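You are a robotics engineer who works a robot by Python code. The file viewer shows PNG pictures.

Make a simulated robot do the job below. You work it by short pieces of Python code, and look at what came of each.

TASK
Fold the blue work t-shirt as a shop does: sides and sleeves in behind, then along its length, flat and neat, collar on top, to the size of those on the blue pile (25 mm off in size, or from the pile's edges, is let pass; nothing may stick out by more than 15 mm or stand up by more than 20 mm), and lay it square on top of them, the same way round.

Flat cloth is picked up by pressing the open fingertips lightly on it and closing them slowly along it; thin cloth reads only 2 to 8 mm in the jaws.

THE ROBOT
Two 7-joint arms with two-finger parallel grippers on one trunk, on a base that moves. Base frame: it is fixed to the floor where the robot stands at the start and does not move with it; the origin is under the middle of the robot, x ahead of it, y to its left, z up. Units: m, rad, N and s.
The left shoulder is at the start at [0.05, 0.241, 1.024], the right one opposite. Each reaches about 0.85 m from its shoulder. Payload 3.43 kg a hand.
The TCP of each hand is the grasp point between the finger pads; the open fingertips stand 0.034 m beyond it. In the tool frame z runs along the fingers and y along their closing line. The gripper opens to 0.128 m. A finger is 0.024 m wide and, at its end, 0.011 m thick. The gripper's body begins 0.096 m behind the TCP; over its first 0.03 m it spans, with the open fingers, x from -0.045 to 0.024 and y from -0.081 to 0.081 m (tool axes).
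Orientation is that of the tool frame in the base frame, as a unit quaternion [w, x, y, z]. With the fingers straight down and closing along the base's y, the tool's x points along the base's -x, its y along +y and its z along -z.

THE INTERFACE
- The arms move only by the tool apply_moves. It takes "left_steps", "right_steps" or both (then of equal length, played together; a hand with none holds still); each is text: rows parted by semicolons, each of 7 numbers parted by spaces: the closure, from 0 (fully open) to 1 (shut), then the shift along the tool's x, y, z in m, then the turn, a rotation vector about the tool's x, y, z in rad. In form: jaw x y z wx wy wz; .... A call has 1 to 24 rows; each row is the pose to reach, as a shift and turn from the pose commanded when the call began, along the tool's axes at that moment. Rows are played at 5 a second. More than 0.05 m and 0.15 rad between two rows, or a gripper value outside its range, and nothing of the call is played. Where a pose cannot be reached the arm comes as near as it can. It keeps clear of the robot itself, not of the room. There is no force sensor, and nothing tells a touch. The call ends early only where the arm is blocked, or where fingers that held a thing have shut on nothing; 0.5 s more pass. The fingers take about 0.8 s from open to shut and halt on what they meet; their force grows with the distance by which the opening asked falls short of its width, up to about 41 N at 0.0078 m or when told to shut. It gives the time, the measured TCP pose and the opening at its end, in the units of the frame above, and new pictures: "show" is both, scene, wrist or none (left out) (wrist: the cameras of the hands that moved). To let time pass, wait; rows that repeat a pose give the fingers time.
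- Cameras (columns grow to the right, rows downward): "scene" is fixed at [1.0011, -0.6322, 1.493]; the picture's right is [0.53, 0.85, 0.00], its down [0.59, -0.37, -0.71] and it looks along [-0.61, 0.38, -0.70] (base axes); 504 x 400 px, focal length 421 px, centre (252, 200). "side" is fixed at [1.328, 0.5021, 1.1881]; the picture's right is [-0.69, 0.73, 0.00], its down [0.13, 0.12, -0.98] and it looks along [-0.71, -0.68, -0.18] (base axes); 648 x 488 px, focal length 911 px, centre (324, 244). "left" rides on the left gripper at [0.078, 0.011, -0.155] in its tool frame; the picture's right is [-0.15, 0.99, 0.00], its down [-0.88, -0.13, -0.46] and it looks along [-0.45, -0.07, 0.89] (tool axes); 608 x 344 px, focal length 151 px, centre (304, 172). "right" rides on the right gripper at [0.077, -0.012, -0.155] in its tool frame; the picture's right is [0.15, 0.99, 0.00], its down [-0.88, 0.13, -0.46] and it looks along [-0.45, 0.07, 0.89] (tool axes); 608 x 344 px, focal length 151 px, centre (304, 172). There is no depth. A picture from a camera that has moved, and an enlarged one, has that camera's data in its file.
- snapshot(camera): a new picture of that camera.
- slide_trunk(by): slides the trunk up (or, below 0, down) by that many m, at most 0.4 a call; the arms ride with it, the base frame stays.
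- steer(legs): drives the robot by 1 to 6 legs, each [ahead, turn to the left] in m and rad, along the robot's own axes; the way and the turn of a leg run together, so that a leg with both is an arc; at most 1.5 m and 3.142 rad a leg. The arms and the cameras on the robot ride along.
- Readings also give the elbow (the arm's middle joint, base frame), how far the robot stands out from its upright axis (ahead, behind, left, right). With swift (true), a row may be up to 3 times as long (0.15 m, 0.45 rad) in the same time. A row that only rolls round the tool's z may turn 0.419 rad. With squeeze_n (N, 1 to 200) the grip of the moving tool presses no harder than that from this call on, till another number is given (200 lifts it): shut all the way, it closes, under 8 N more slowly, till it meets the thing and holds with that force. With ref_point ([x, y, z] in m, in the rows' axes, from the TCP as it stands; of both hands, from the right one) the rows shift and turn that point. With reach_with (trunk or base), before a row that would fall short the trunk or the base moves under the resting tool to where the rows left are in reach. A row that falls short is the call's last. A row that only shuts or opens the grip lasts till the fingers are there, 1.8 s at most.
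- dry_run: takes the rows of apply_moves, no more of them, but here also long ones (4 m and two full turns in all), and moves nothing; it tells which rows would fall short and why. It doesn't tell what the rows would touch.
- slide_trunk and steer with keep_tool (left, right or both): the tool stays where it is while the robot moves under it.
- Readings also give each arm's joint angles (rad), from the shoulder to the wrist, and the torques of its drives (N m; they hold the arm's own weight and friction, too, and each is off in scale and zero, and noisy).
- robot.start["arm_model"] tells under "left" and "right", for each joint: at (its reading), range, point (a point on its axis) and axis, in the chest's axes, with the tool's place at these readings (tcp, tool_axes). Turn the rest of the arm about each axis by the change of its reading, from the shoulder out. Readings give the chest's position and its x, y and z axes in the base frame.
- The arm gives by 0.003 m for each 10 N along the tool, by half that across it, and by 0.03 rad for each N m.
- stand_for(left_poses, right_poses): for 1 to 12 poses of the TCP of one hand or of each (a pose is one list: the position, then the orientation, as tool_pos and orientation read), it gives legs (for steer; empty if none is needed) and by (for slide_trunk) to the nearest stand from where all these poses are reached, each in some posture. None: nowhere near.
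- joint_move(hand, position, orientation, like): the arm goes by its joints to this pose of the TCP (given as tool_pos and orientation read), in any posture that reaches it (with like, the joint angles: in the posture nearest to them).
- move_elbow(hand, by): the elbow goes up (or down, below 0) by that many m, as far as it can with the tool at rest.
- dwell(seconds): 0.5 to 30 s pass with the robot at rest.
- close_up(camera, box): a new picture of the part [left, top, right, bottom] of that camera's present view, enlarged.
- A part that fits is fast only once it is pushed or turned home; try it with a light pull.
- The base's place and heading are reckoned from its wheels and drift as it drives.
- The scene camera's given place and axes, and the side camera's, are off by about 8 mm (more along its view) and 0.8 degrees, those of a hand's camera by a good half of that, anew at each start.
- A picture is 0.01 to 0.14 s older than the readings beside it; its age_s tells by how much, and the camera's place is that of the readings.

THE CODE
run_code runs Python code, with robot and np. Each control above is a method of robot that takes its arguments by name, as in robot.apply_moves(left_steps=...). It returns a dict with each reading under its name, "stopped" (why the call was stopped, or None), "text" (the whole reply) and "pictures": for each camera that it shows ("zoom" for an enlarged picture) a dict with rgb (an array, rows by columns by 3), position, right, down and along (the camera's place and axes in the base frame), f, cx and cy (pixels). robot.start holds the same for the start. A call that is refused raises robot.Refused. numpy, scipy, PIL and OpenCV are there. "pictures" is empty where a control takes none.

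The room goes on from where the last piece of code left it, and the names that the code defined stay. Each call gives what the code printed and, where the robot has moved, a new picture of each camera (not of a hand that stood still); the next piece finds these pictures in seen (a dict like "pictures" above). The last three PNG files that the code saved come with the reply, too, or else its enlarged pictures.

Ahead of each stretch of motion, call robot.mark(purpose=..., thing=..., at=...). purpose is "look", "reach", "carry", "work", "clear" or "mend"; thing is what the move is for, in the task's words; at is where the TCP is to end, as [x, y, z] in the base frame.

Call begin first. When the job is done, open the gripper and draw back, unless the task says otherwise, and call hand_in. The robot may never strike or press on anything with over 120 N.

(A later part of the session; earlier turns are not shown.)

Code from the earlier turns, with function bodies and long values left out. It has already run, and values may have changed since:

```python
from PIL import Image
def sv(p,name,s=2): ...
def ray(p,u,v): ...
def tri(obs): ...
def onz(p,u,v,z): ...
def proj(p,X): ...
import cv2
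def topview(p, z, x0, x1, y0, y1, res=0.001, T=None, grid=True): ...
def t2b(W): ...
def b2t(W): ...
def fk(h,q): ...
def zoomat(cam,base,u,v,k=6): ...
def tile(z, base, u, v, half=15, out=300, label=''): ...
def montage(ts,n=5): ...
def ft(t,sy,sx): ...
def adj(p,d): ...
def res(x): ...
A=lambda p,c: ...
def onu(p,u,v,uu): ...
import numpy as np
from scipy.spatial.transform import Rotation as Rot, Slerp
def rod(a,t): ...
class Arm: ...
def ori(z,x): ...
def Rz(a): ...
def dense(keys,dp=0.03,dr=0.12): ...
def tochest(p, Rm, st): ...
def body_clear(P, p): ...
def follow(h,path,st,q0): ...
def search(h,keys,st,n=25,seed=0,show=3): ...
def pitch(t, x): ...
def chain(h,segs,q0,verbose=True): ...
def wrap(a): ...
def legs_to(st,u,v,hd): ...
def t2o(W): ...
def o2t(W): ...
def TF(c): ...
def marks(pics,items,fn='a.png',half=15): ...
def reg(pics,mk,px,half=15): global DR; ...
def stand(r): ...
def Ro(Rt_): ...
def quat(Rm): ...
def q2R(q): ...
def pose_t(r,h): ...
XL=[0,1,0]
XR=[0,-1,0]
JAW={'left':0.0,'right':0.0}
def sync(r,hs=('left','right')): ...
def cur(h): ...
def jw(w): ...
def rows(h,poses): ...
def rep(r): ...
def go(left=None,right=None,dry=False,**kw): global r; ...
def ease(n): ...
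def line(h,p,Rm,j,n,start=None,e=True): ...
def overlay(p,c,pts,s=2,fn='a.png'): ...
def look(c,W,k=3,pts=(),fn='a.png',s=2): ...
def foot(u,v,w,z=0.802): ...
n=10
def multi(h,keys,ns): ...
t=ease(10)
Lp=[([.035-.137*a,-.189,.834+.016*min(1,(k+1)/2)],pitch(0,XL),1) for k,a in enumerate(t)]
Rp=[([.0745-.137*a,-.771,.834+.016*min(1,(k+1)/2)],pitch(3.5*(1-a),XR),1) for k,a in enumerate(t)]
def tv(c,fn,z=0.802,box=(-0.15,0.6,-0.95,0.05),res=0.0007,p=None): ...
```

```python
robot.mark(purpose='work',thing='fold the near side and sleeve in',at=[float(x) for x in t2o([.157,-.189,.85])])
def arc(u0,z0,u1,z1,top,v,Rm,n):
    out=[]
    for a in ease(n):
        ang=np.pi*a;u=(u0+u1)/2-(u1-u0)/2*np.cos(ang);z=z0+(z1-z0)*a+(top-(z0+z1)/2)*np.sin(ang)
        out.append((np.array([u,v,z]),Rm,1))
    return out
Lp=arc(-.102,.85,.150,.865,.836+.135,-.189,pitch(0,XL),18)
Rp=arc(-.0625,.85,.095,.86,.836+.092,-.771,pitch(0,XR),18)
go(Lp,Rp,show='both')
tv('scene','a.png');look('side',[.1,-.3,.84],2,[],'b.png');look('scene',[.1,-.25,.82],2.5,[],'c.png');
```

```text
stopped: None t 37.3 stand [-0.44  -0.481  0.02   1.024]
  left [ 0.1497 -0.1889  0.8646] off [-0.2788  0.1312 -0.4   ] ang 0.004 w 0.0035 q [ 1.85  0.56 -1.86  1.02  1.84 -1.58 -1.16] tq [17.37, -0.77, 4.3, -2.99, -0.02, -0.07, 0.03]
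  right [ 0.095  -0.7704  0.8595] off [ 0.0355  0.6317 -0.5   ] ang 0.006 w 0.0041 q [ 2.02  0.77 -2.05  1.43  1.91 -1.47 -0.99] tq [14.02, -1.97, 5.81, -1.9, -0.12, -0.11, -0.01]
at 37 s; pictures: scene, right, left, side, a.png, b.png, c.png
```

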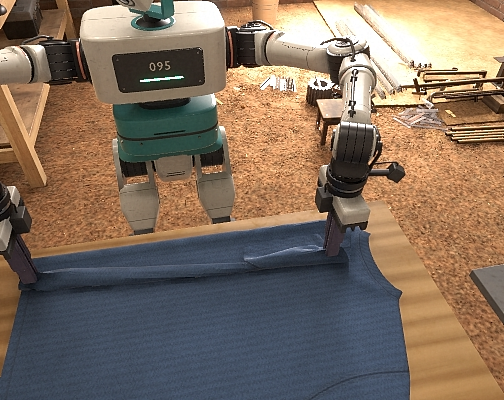

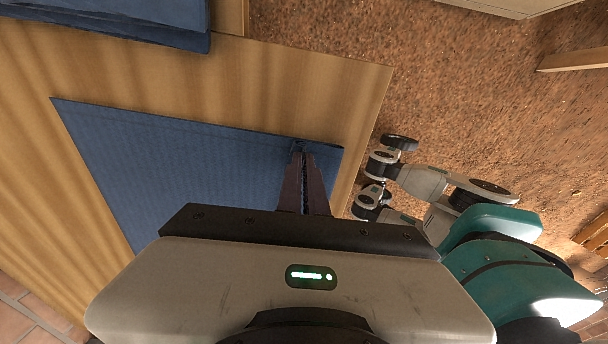

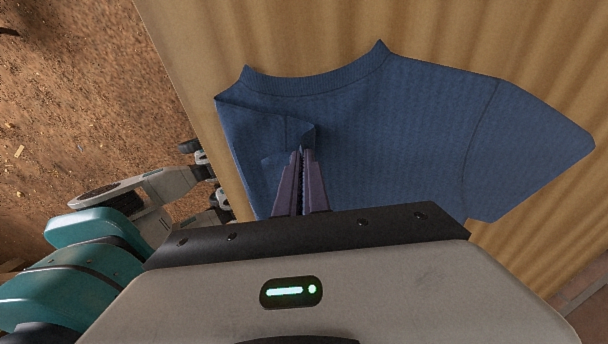

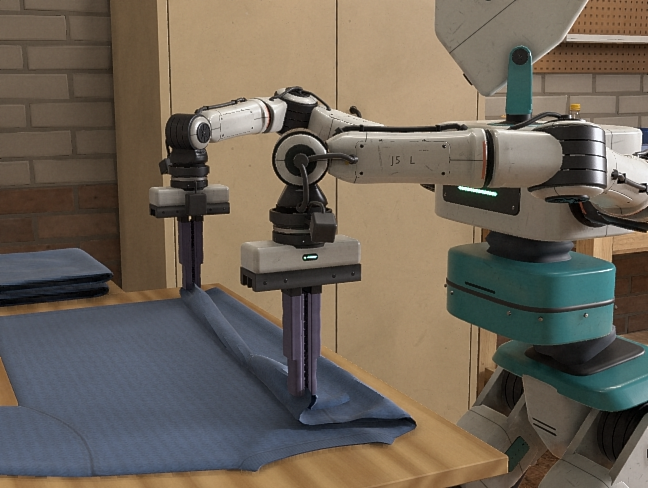

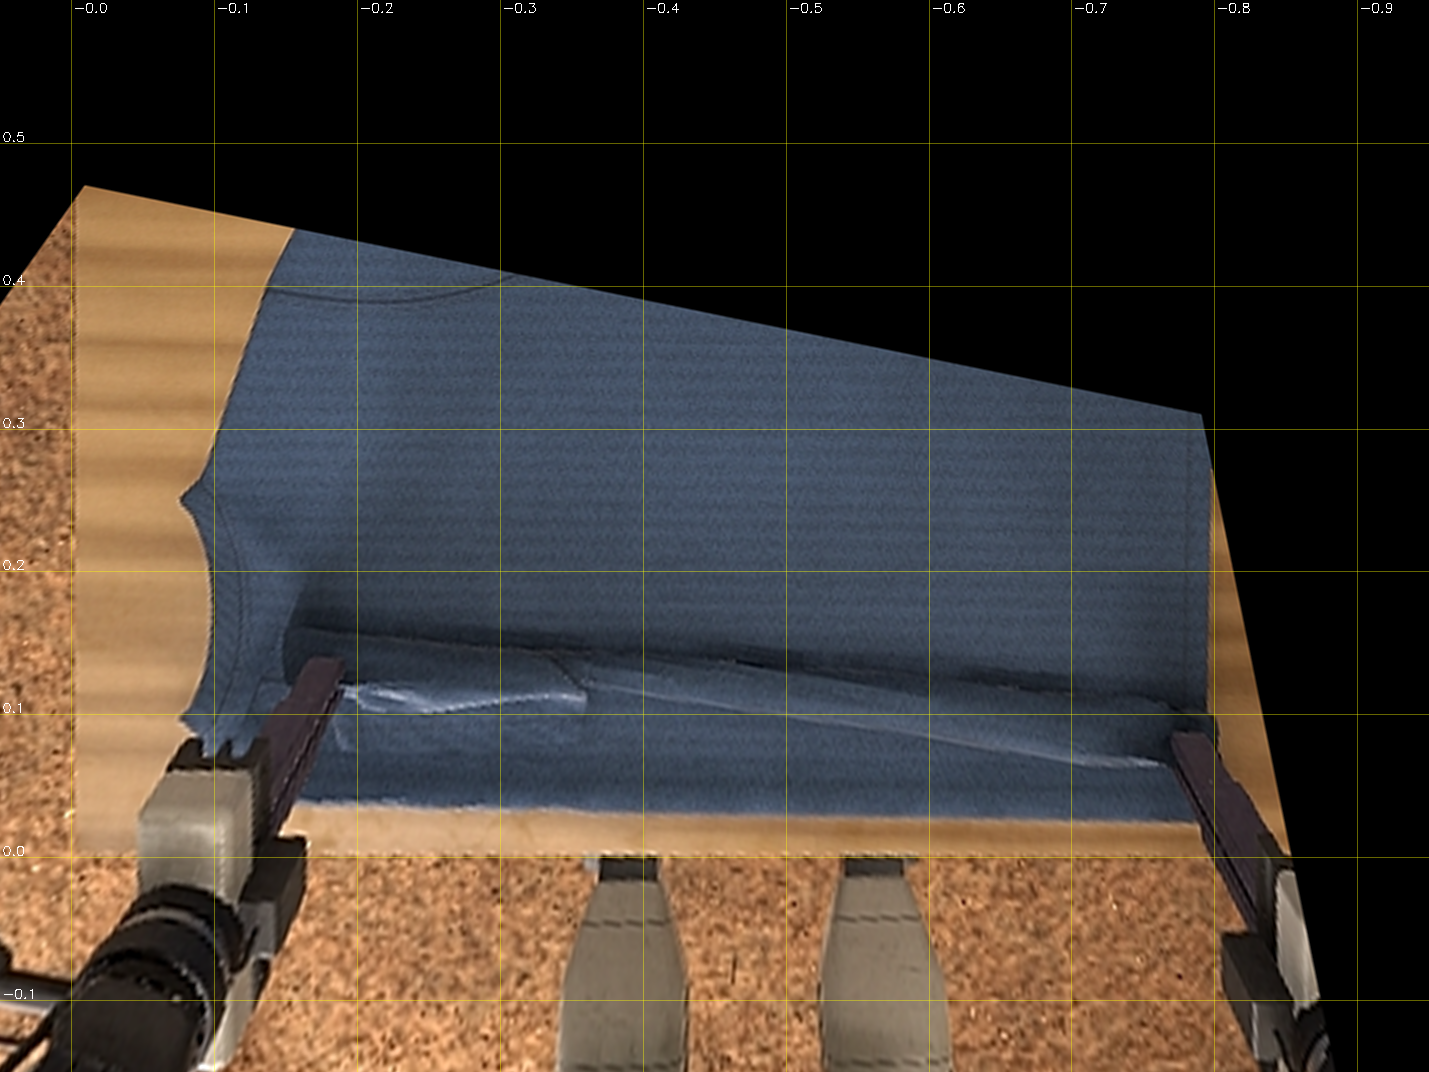

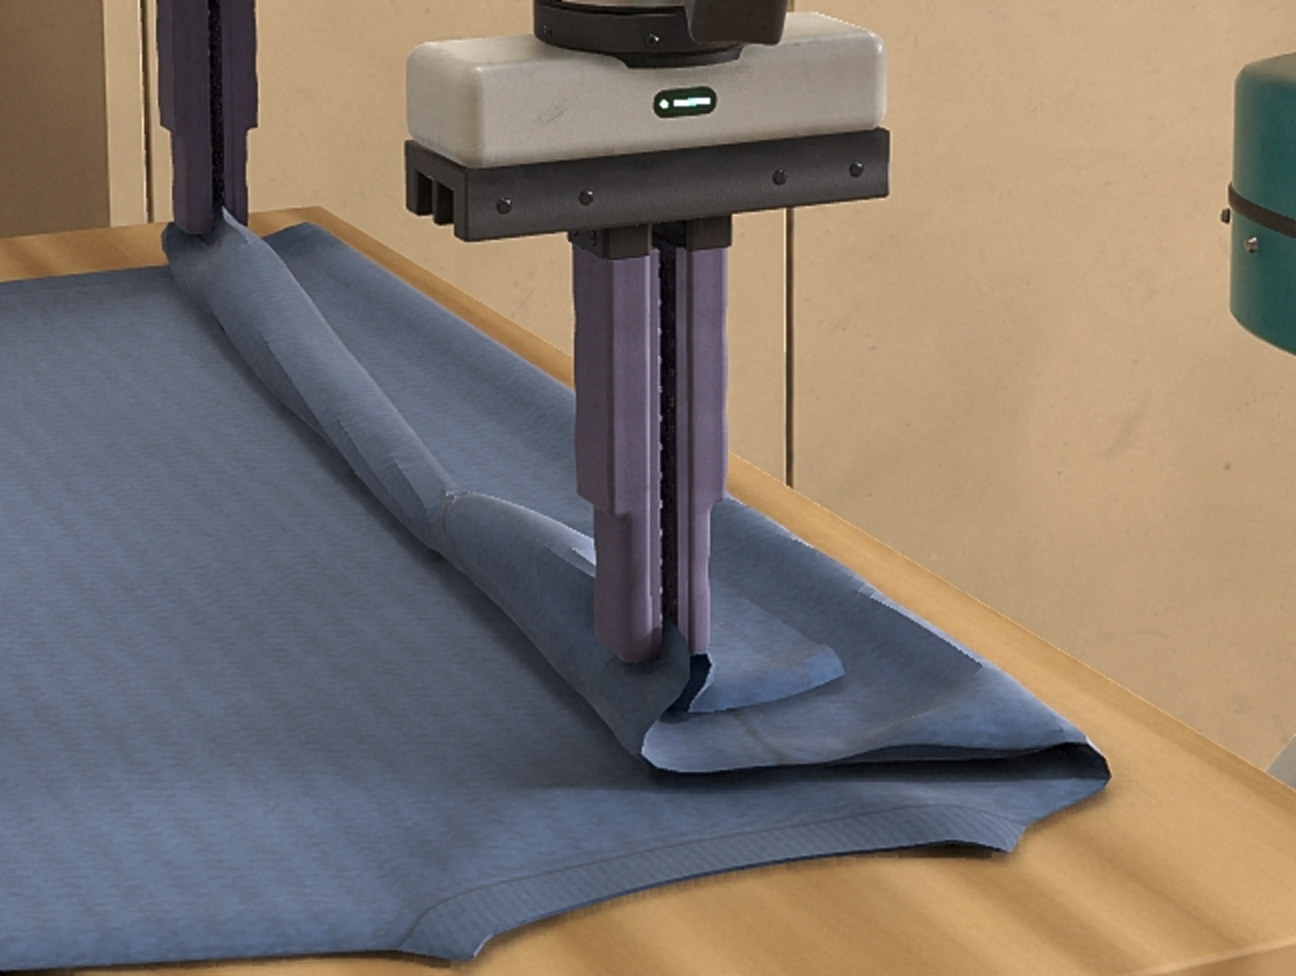

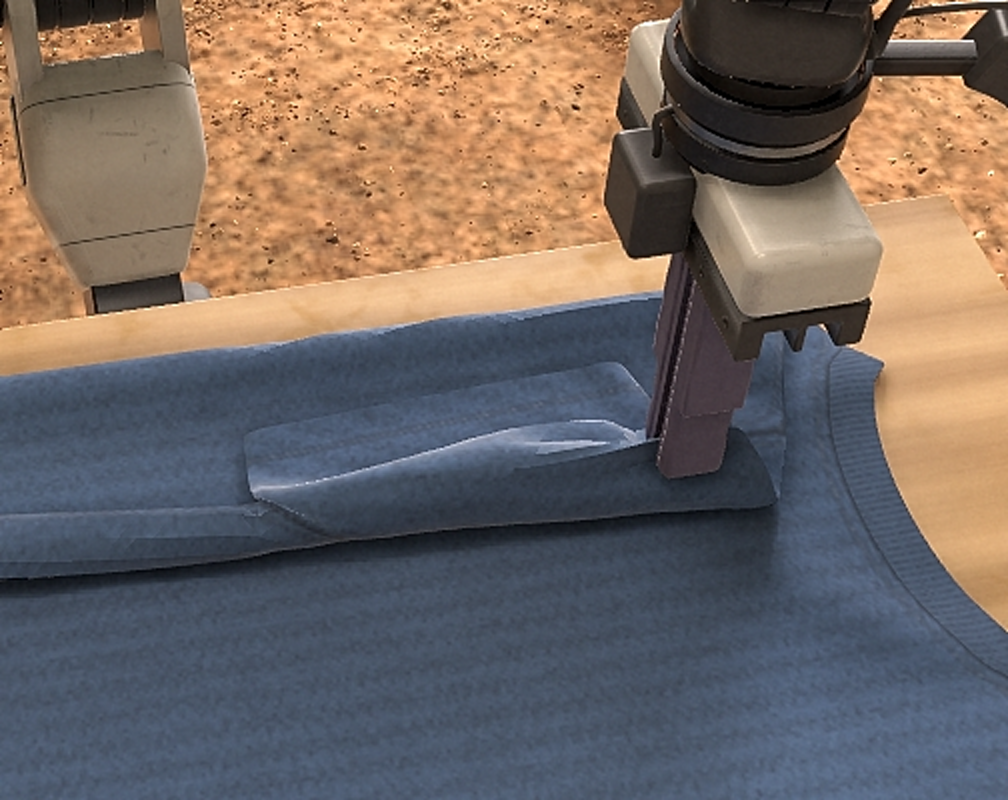

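```python
def tvz(c,fn,z,box,res=0.0004,k=None):
    b=robot.snapshot(camera=c)['pictures'][c]
    cs=np.array([[u,v,z] for u in box[:2] for v in box[2:]]);uv=proj(A(b,c),TF(c)(cs));H,W=b['rgb'].shape[:2]
    lo=np.clip(uv.min(0),0,[W-8,H-8]);hi=np.clip(uv.max(0),8,[W,H])
    zz=robot.close_up(camera=c,box=[float(lo[0]),float(lo[1]),float(hi[0]),float(hi[1])])['pictures']['zoom']
    im=topview(A(zz,c),z,*box,res,T=TF(c),grid=False).copy()
    for x in np.arange(np.ceil(box[0]*50)/50,box[1],0.02):
        rr=int(round((box[1]-x)/res));ov=im.copy();cv2.line(ov,(0,rr),(im.shape[1],rr),(255,255,0),1);a=.4 if abs(x*10-round(x*10))<1e-6 else .13;im=cv2.addWeighted(ov,a,im,1-a,0);cv2.putText(im,'%.2f'%x,(2,rr-2),0,0.4,(255,255,255),1)
    for y in np.arange(np.ceil(box[2]*50)/50,box[3],0.02):
        cc=int(round((box[3]-y)/res));ov=im.copy();cv2.line(ov,(cc,0),(cc,im.shape[0]),(255,255,0),1);a=.4 if abs(y*10-round(y*10))<1e-6 else .13;im=cv2.addWeighted(ov,a,im,1-a,0)
        if res<0.0005 or round(y*50)%2==0: cv2.putText(im,'%.2f'%y,(cc+2,12),0,0.38,(255,255,255),1)
    Image.fromarray(im).save(fn);return zz
tvz('left','a.png',0.807,(-0.02,0.3,-0.32,-0.04));tvz('right','b.png',0.807,(-0.02,0.3,-0.84,-0.6));
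```

```text
at 37 s; pictures: a.png, b.png
```

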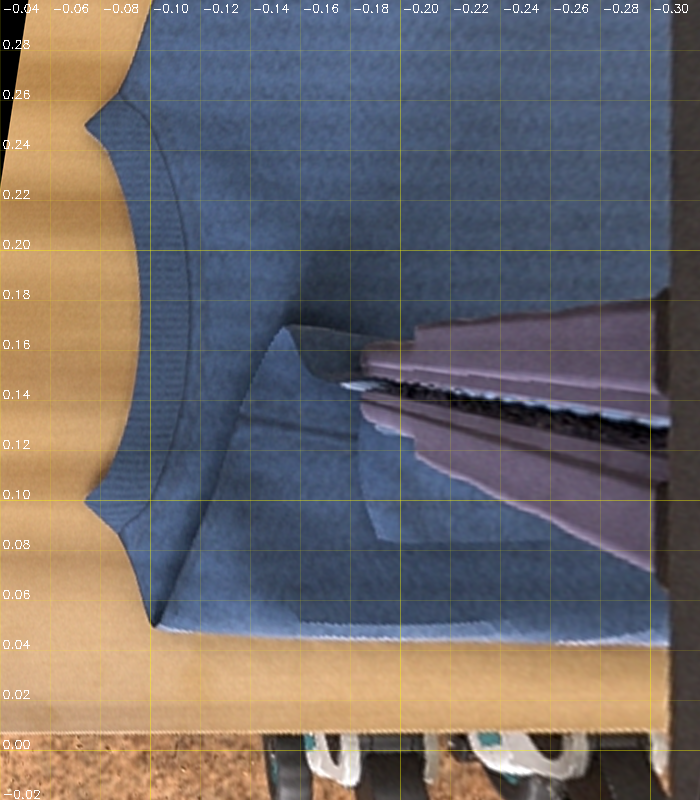

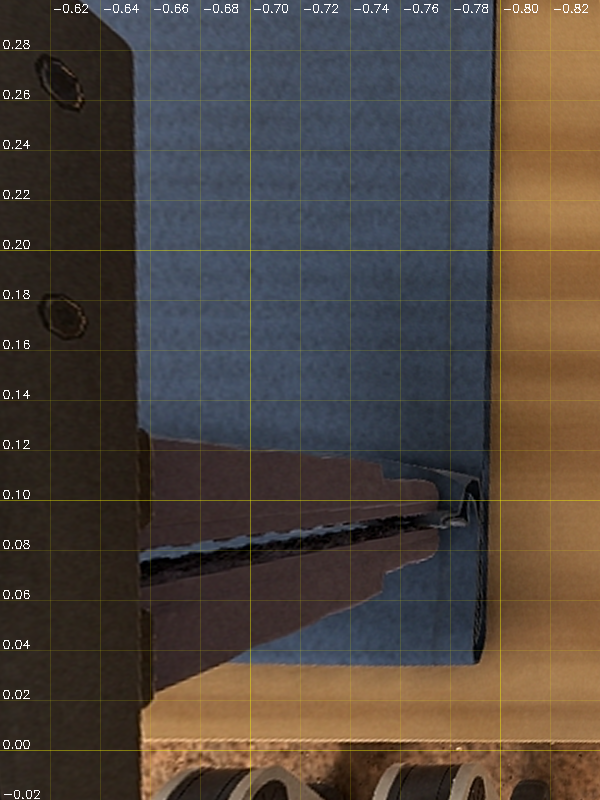

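```python
def tip(p,Rm,j=1): return (np.array(p,float)-0.034*Rm[:,2],Rm,j)
from scipy.interpolate import CubicSpline, PchipInterpolator
def spl(h,keys,n,start=None,e=True,ts=None):
    ks=[start if start is not None else (*cur(h),JAW[h])]+list(keys)
    P=np.array([k[0] for k in ks],float)
    if ts is None:
        d=[np.linalg.norm(P[i+1]-P[i])+0.3*np.linalg.norm(Rot.from_matrix(ks[i][1].T@ks[i+1][1]).as_rotvec())+1e-4 for i in range(len(ks)-1)];ts=np.r_[0,np.cumsum(d)]/sum(d)
    f=PchipInterpolator(ts,P);sl=Slerp(ts,Rot.from_matrix([k[1] for k in ks]));J=[k[2] for k in ks]
    tt=np.clip(ease(n) if e else np.arange(1,n+1)/n,0,1)
    return [(f(t),sl(t).as_matrix(),float(np.interp(t,ts,J))) for t in tt]
robot.mark(purpose='work',thing='lay the near side flat',at=[float(x) for x in t2o([.146,-.189,.86])])
Lp=spl('left',[tip([.115,-.188,.875],pitch(-8,XL)),tip([.138,-.188,.828],pitch(-15,XL))],8,ts=[0,.5,1])
Rp=spl('right',[tip([.075,-.771,.856],pitch(-11,XR)),tip([.091,-.771,.822],pitch(-22,XR))],8,ts=[0,.5,1])
d=go(Lp,Rp,dry=True)
if 'every row' in d['text']:
    go(Lp,Rp)
    tvz('left','a.png',0.807,(-0.02,0.3,-0.32,-0.04));tvz('right','b.png',0.807,(-0.02,0.3,-0.84,-0.6));look('side',[.1,-.3,.84],2,[],'c.png')
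```

```text
every row is in reach
stopped: None t 39.5 stand [-0.441 -0.481  0.02   1.023]
  left [ 0.1463 -0.1878  0.8605] off [-0.4806  0.1832 -0.3415] ang 0.008 w 0.0035 q [ 1.74  0.23 -1.89  0.36  1.91 -1.88 -1.48] tq [18.72, -0.74, 1.02, -3.32, -0.08, -0.23, 0.05]
  right [ 0.104  -0.7707  0.8533] off [ 0.3017  0.3344 -0.2243] ang 0.005 w 0.0039 q [ 1.82  0.44 -2.05  0.75  2.1  -1.87 -1.3 ] tq [17.33, -0.47, 3.25, -1.81, -0.07, -0.46, 0.03]
at 39 s; pictures: scene, right, left, side, a.png, b.png, c.png
```

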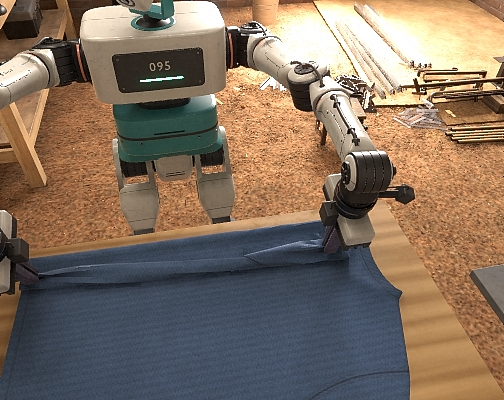

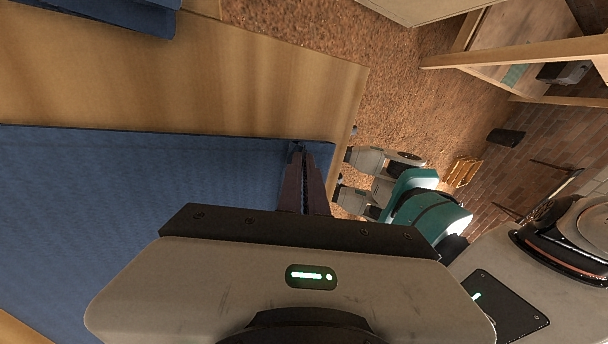

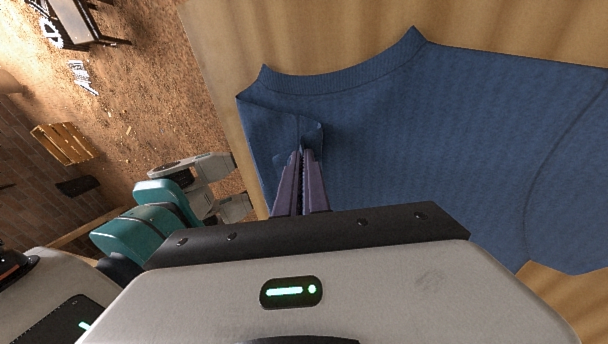

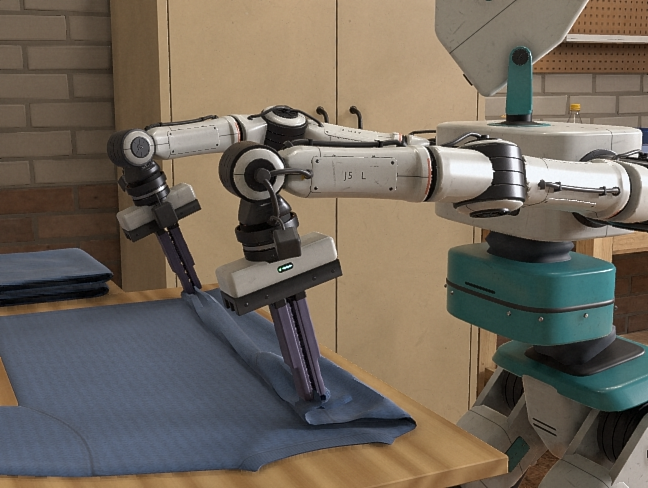

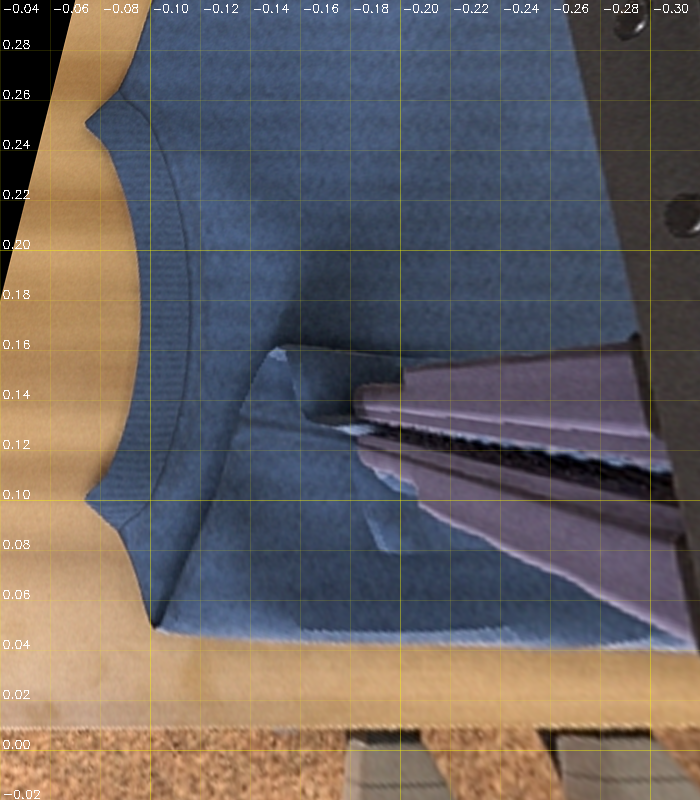

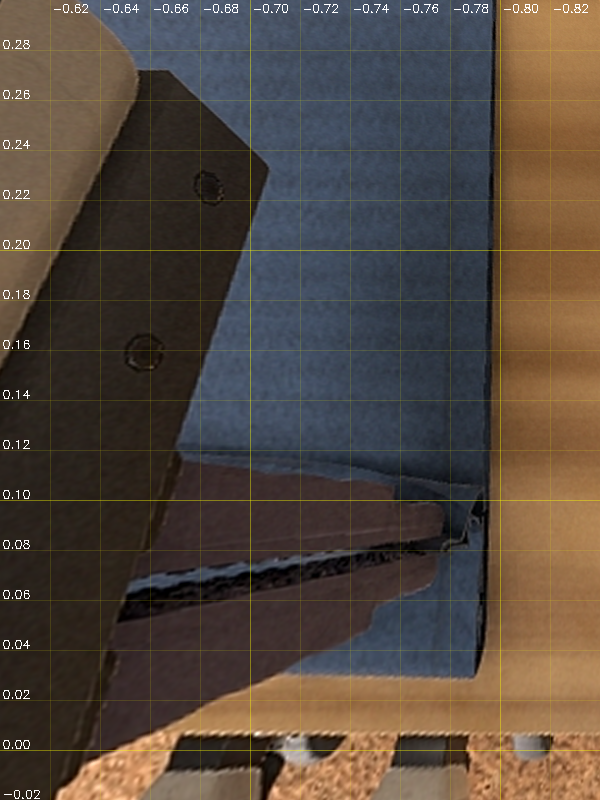

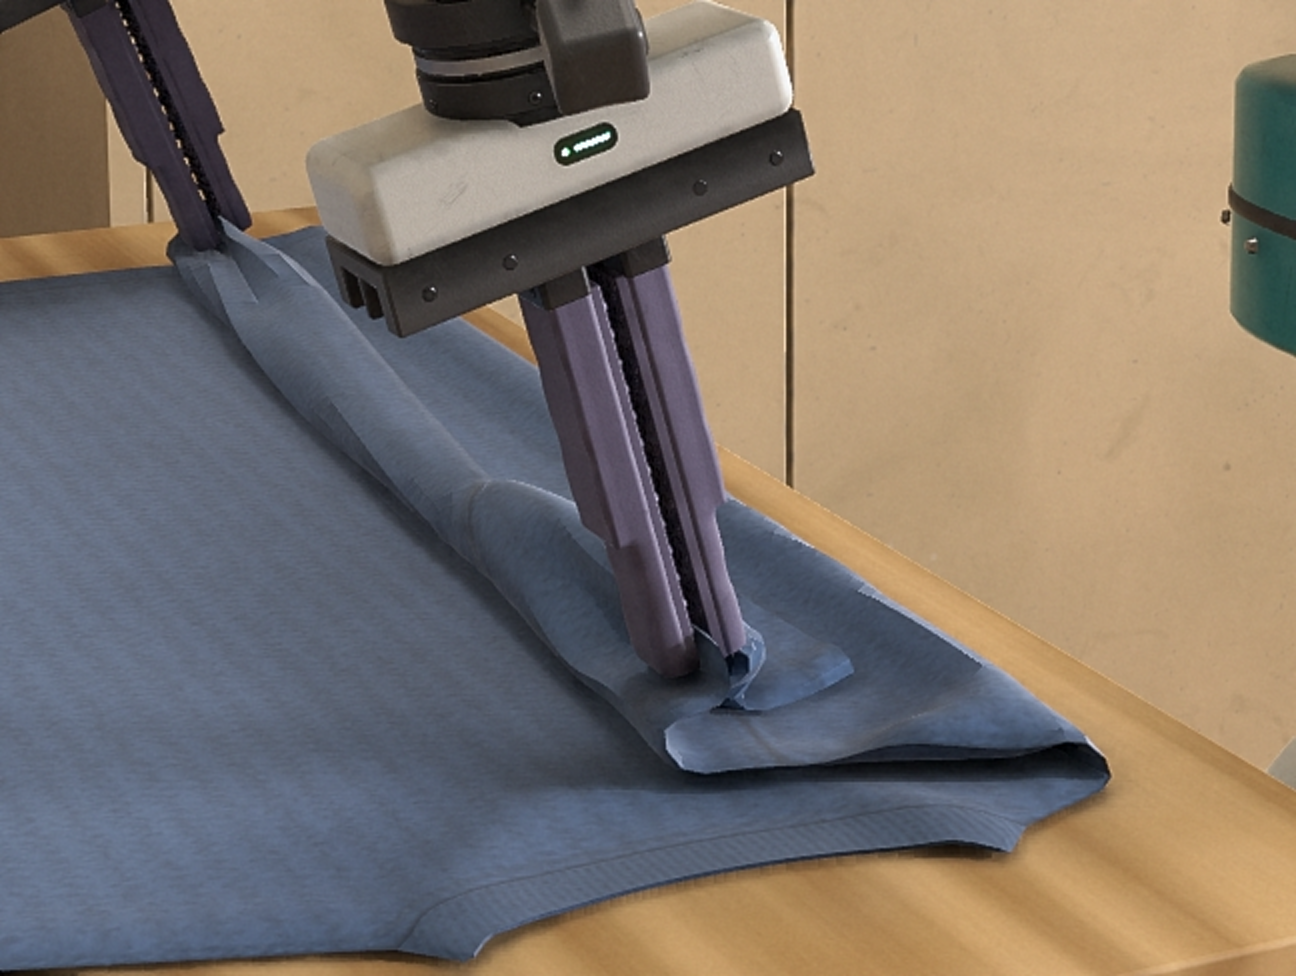

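```python
robot.mark(purpose='work',thing='lay the near side flat',at=[float(x) for x in t2o([.186,-.189,.858])])
Lp=spl('left',[tip([.183,-.188,.824],pitch(-4,XL))],5)
Rp=spl('right',[tip([.106,-.771,.820],pitch(-22,XR))],5)
d=go(Lp,Rp,dry=True)
if 'every row' in d['text']:
    go(Lp,Rp)
    look('side',[.1,-.3,.84],2,[],'a.png')
    robot.mark(purpose='clear',thing='near side of the t-shirt',at=[float(x) for x in t2o([.186,-.189,.858])])
    go([(*cur('left'),jw(.03))]*2,[(*cur('right'),jw(.03))]*2)
    look('side',[.1,-.3,.84],2,[],'b.png');look('scene',[.1,-.35,.82],1.6,[],'c.png')
```

```text
every row is in reach
stopped: None t 40.9 stand [-0.44  -0.481  0.02   1.023]
  left [ 0.1854 -0.1881  0.8583] off [ 0.0544 -0.1406  0.3828] ang 0.001 w 0.0035 q [ 1.75  0.28 -1.85  0.45  1.86 -1.7  -1.44] tq [18.88, -0.35, 1.64, -2.91, -0.1, 0.04, 0.07]
  right [ 0.119  -0.7705  0.8515] off [ 0.2354  0.49   -0.0243] ang 0.004 w 0.0039 q [ 1.78  0.36 -2.04  0.57  2.08 -1.9  -1.38] tq [18.35, -0.19, 2.68, -1.59, -0.06, -0.5, 0.06]
stopped: None t 42.0 stand [-0.44  -0.481  0.02   1.023]
  left [ 0.1854 -0.188   0.8581] off [ 0.0186 -0.0473  0.1828] ang 0.001 w 0.0295 q [ 1.75  0.28 -1.85  0.45  1.86 -1.7  -1.44] tq [18.87, -0.44, 1.72, -2.82, -0.03, -0.09, 0.05]
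  right [ 0.1189 -0.771   0.8517] off [0.1918 0.0449 0.1757] ang 0.004 w 0.03 q [ 1.78  0.36 -2.04  0.57  2.08 -1.9  -1.38] tq [17.26, -0.86, 2.8, -1.97, -0.02, -0.5, -0.01]
at 42 s; pictures: scene, right, left, side, a.png, b.png, c.png
```

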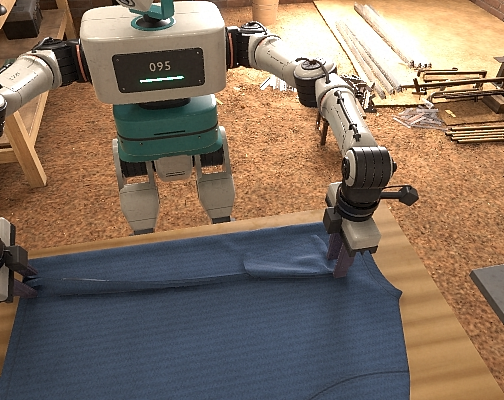

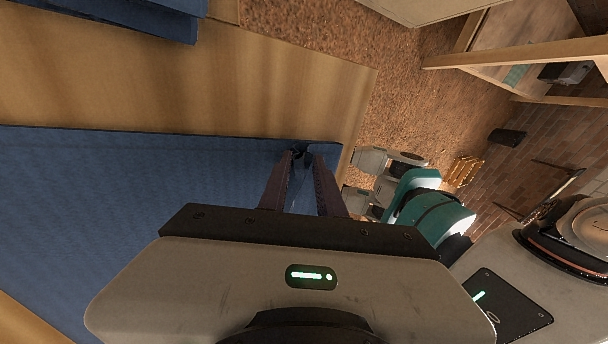

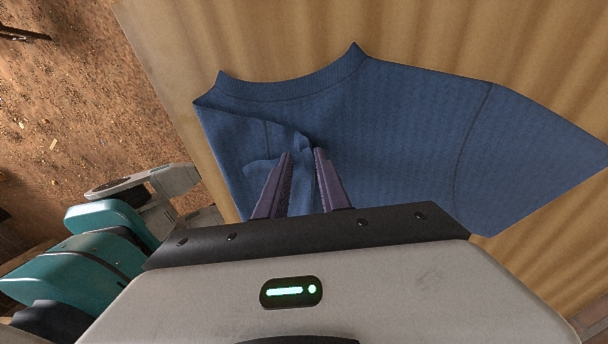

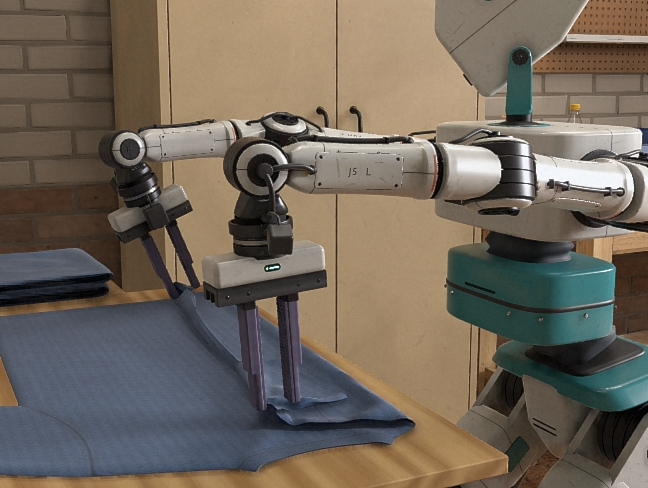

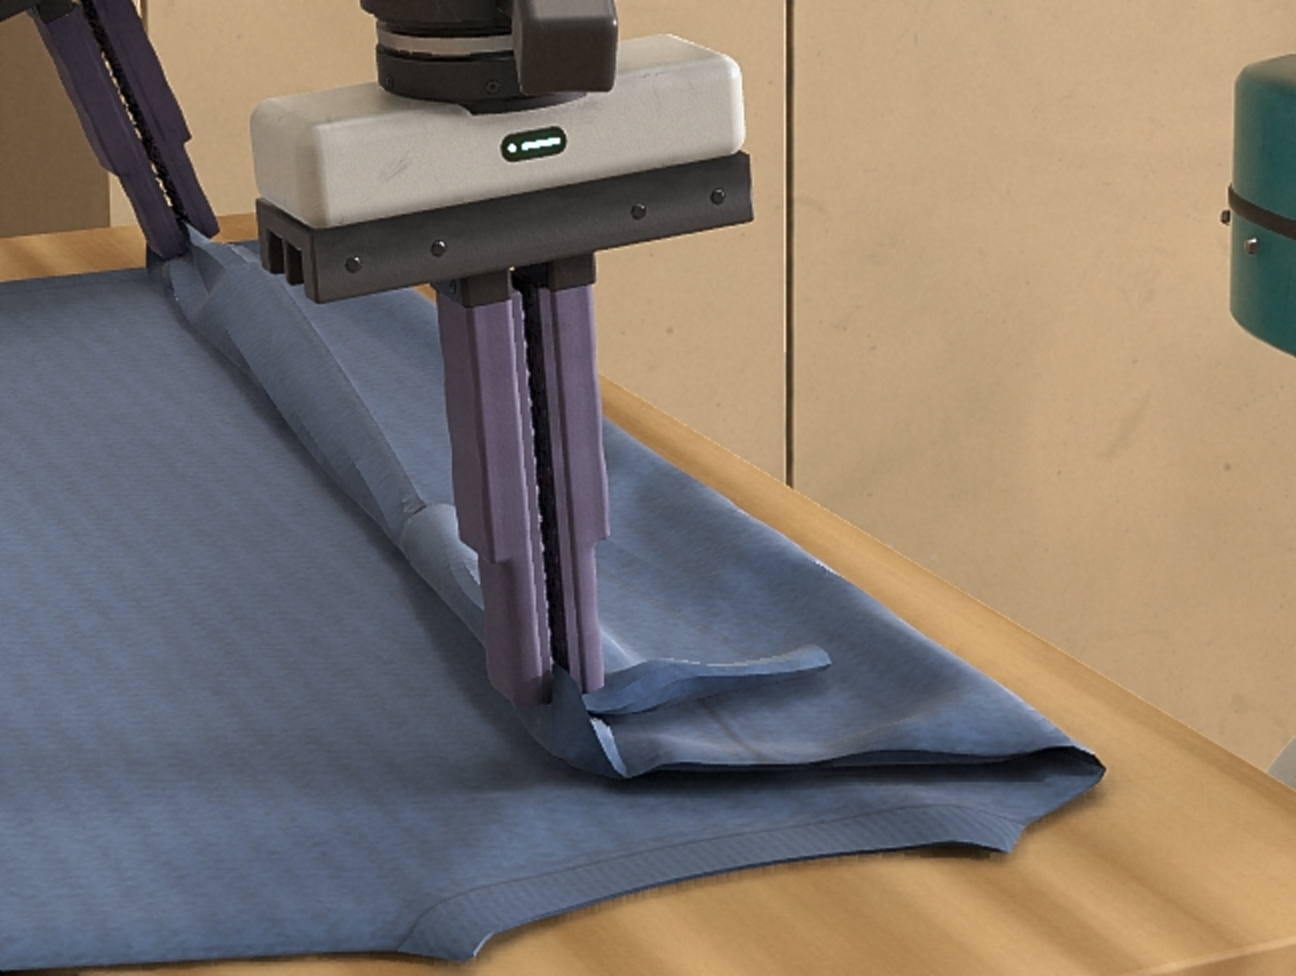

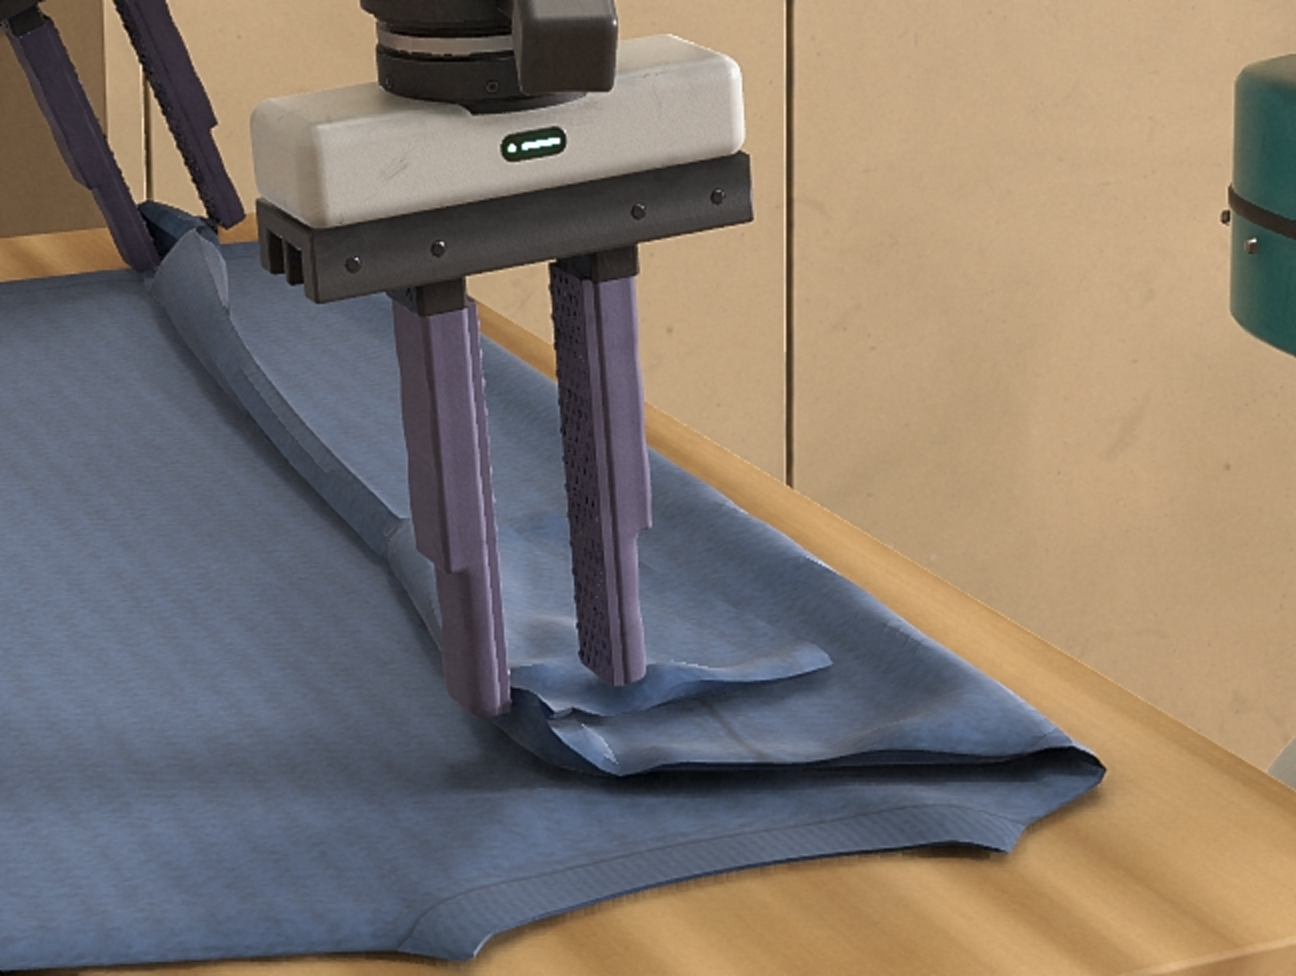

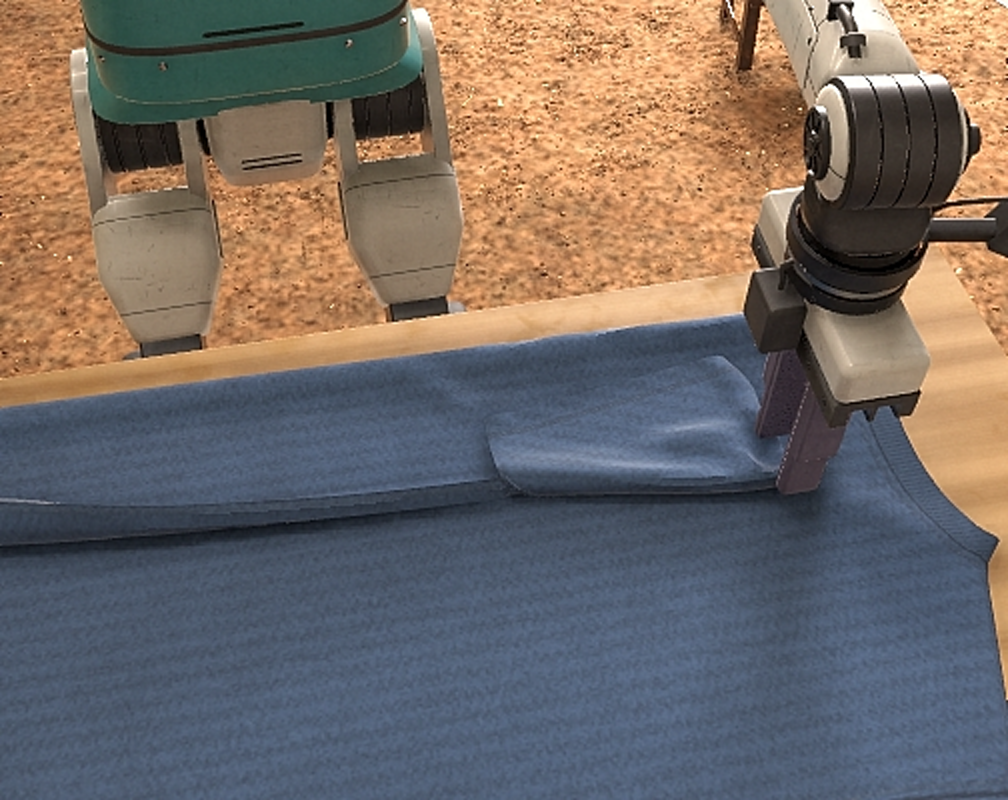

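```python
robot.mark(purpose='clear',thing='near side of the t-shirt',at=[float(x) for x in t2o([.175,-.771,.93])])
Lp=spl('left',[tip([.19,-.188,.845],pitch(0,XL),jw(.04)),tip([.19,-.19,.90],pitch(0,XL),jw(.046))],9,ts=[0,.5,1])
Rp=spl('right',[tip([.135,-.771,.818],pitch(-8,XR),jw(.03)),tip([.172,-.771,.816],pitch(0,XR),jw(.03)),tip([.18,-.771,.90],pitch(0,XR),jw(.046))],9,ts=[0,.3,.6,1])
d=go(Lp,Rp,dry=True)
if 'every row' in d['text']:
    go(Lp,Rp)
    look('side',[.1,-.4,.82],2,[],'a.png');tvz('scene','b.png',0.805,(-0.02,0.46,-0.84,-0.04),0.0006);tvz('right','c.png',0.805,(-0.02,0.46,-0.84,-0.55),0.0005)
```

```text
every row is in reach
stopped: None t 44.4 stand [-0.44  -0.481  0.02   1.024]
  left [ 0.1898 -0.1895  0.9338] off [-0.2102  0.5334 -0.2   ] ang 0.004 w 0.0455 q [ 1.88  0.27 -1.87  0.44  1.9  -1.74 -1.44] tq [18.5, -1.03, 1.97, -3.16, -0.02, -0.07, 0.1]
  right [ 0.1799 -0.7709  0.9345] off [-0.1384  0.0555  0.5   ] ang 0.007 w 0.0461 q [ 1.97  0.42 -2.03  0.7   2.02 -1.68 -1.33] tq [16.75, -1.26, 3.39, -1.78, -0.07, -0.01, 0.0]
at 44 s; pictures: scene, right, left, side, a.png, b.png, c.png
```

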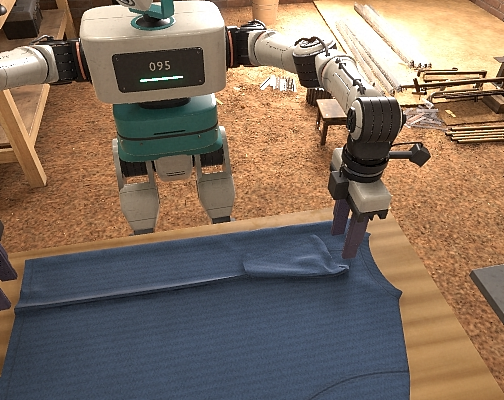

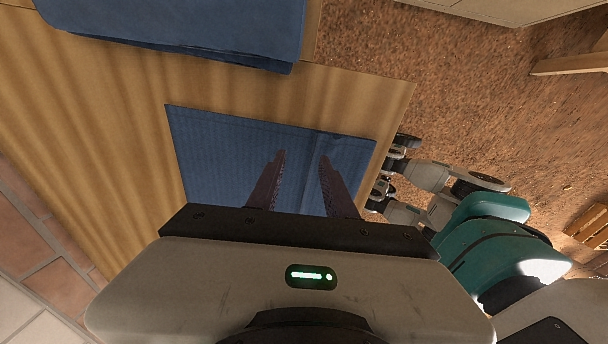

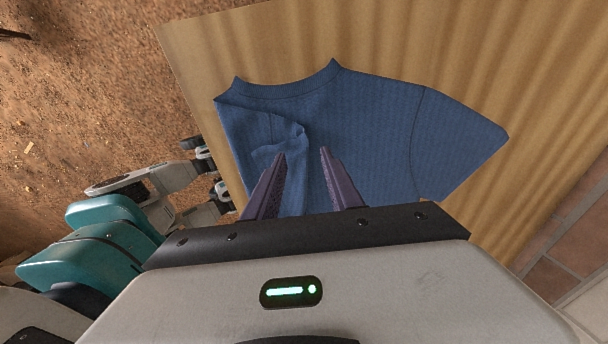

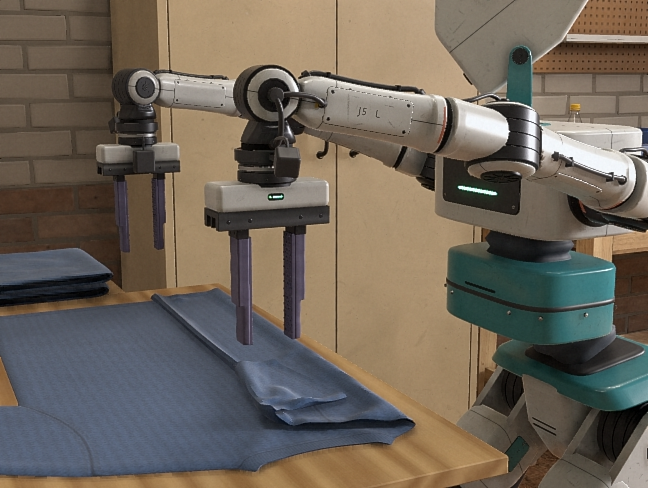

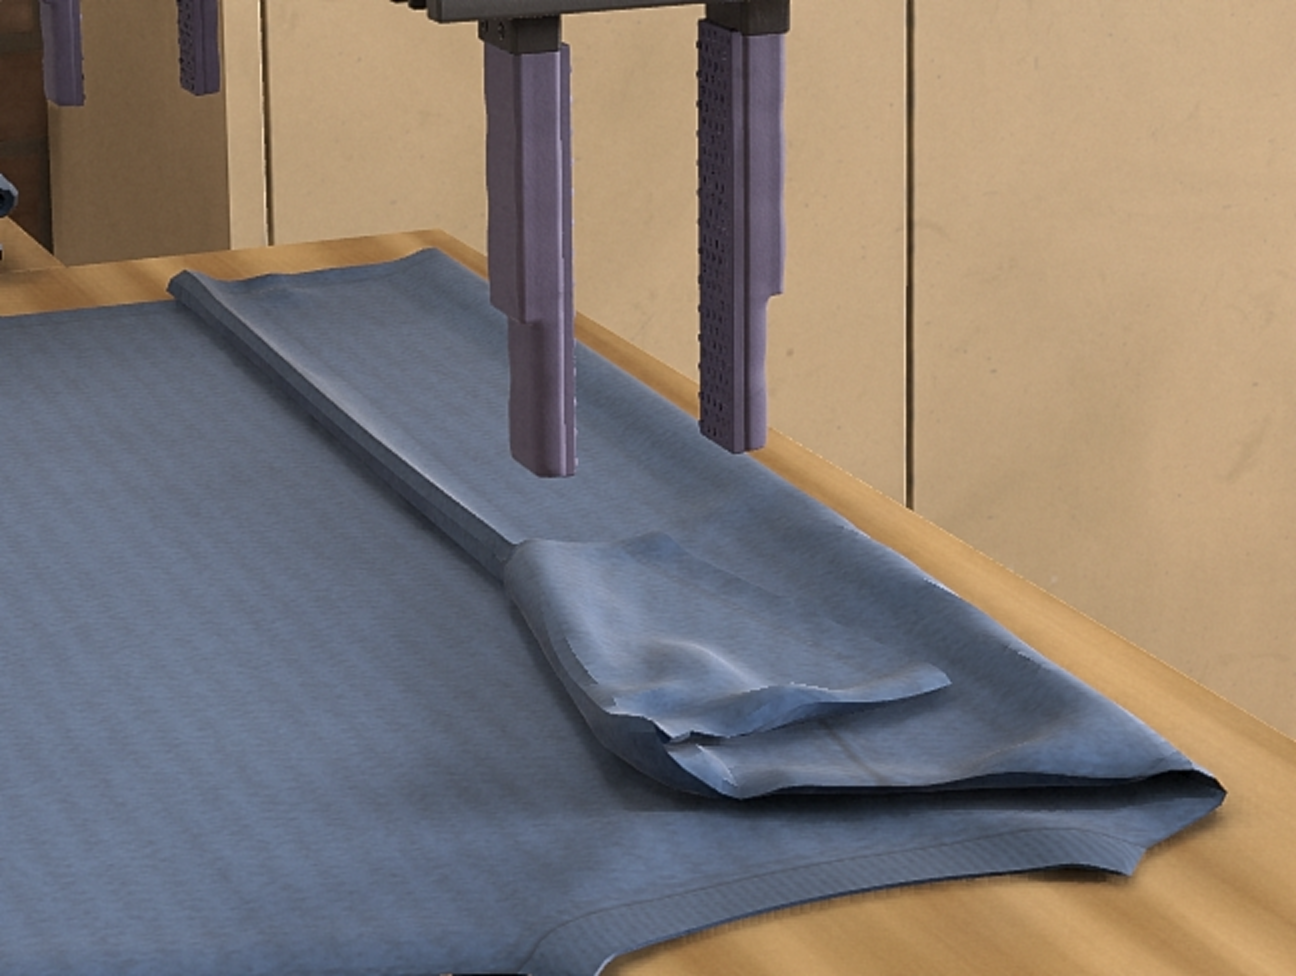

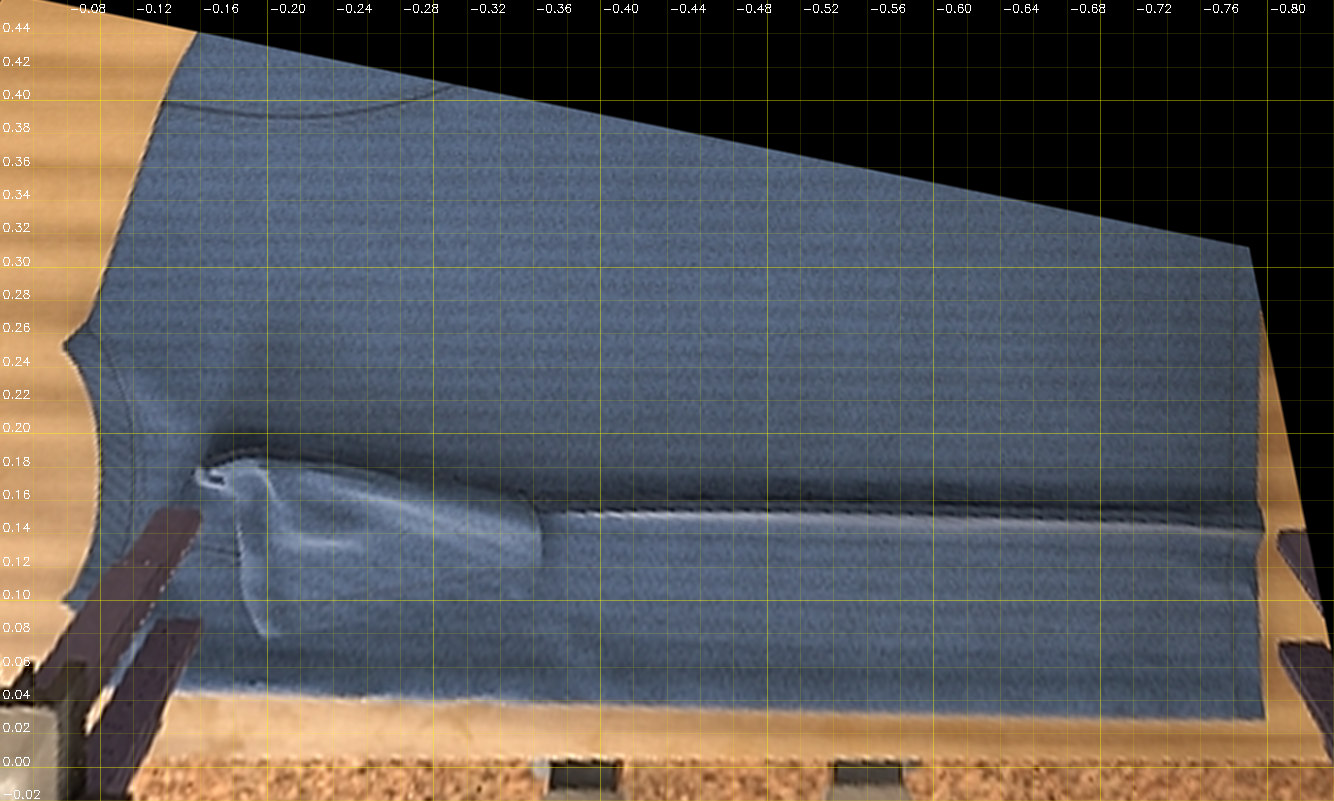

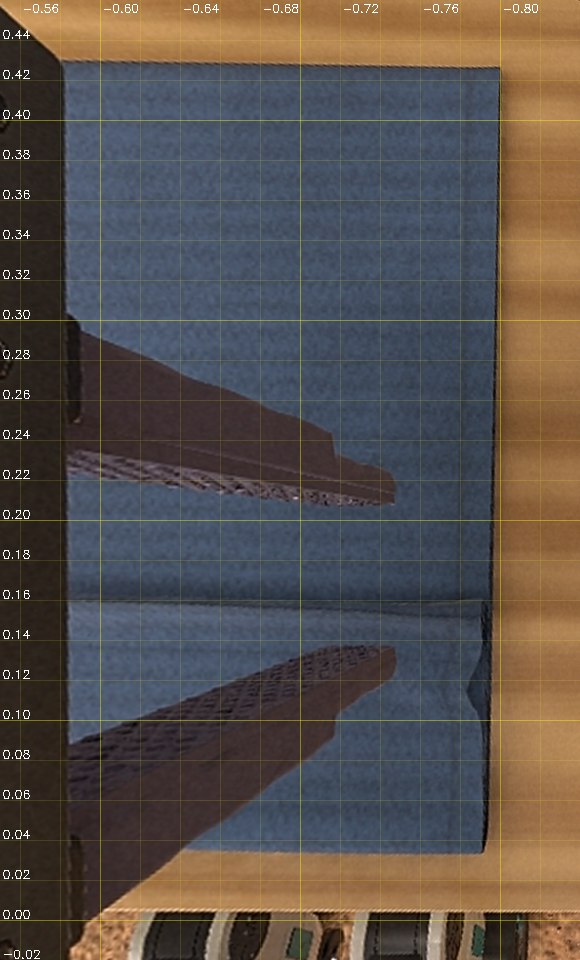

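```python
picL2=seen['left'];picR2=seen['right']
tvz('left','c.png',0.802,(0.2,0.62,-0.42,-0.04),0.0005)
robot.mark(purpose='reach',thing='far sleeve and far hem corner of the t-shirt',at=[float(x) for x in t2o([.464,-.197,.86])])
r=robot.steer(legs=[[0.246,-0.122]]);sync(r);rep(r);print(r['text'][-420:])
pics={c:robot.snapshot(camera=c)['pictures'][c] for c in('left','right')}
mk=marks(pics,[('left','TL'),('right','TR'),('right','notch'),('right','leafNR'),('right','leafFR')])
```

```text
stopped: None t 46.4 stand [-0.19  -0.492 -0.104  1.024]
  left [ 0.4709 -0.2803  0.9338] off [0. 0. 0.] ang 0.000 w 0.0455 q [ 1.88  0.27 -1.87  0.44  1.9  -1.74 -1.44] tq [18.45, -0.57, 2.0, -3.52, -0.01, 0.0, 0.04]
  right [ 0.3898 -0.8556  0.9337] off [0. 0. 0.] ang 0.000 w 0.0461 q [ 1.97  0.42 -2.03  0.7   2.02 -1.68 -1.33] tq [17.43, -1.26, 3.44, -1.98, -0.06, -0.02, -0.03]
: [1.974, 0.419, -2.028, 0.702, 2.023, -1.676, -1.332]
right_joint torques: [17.43, -1.26, 3.44, -1.98, -0.06, -0.02, -0.03]
right_elbow: [0.323, -0.83, 1.13]
trunk travel left (down, up): [-0.195, 0.206]
robot x, y, heading: [0.1929, -0.3713, -0.468]
stands out: [0.7, 0.28, 0.38, 0.42]
chest position: [0.1956, -0.3726, 1.0242]
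chest axes: [[0.8916, -0.4528, -0.0002], [0.4528, 0.8916, 0.0001], [0.0001, -0.0001, 1.0]]
at 46 s; pictures: scene, right, left, side, c.png, a.png
```

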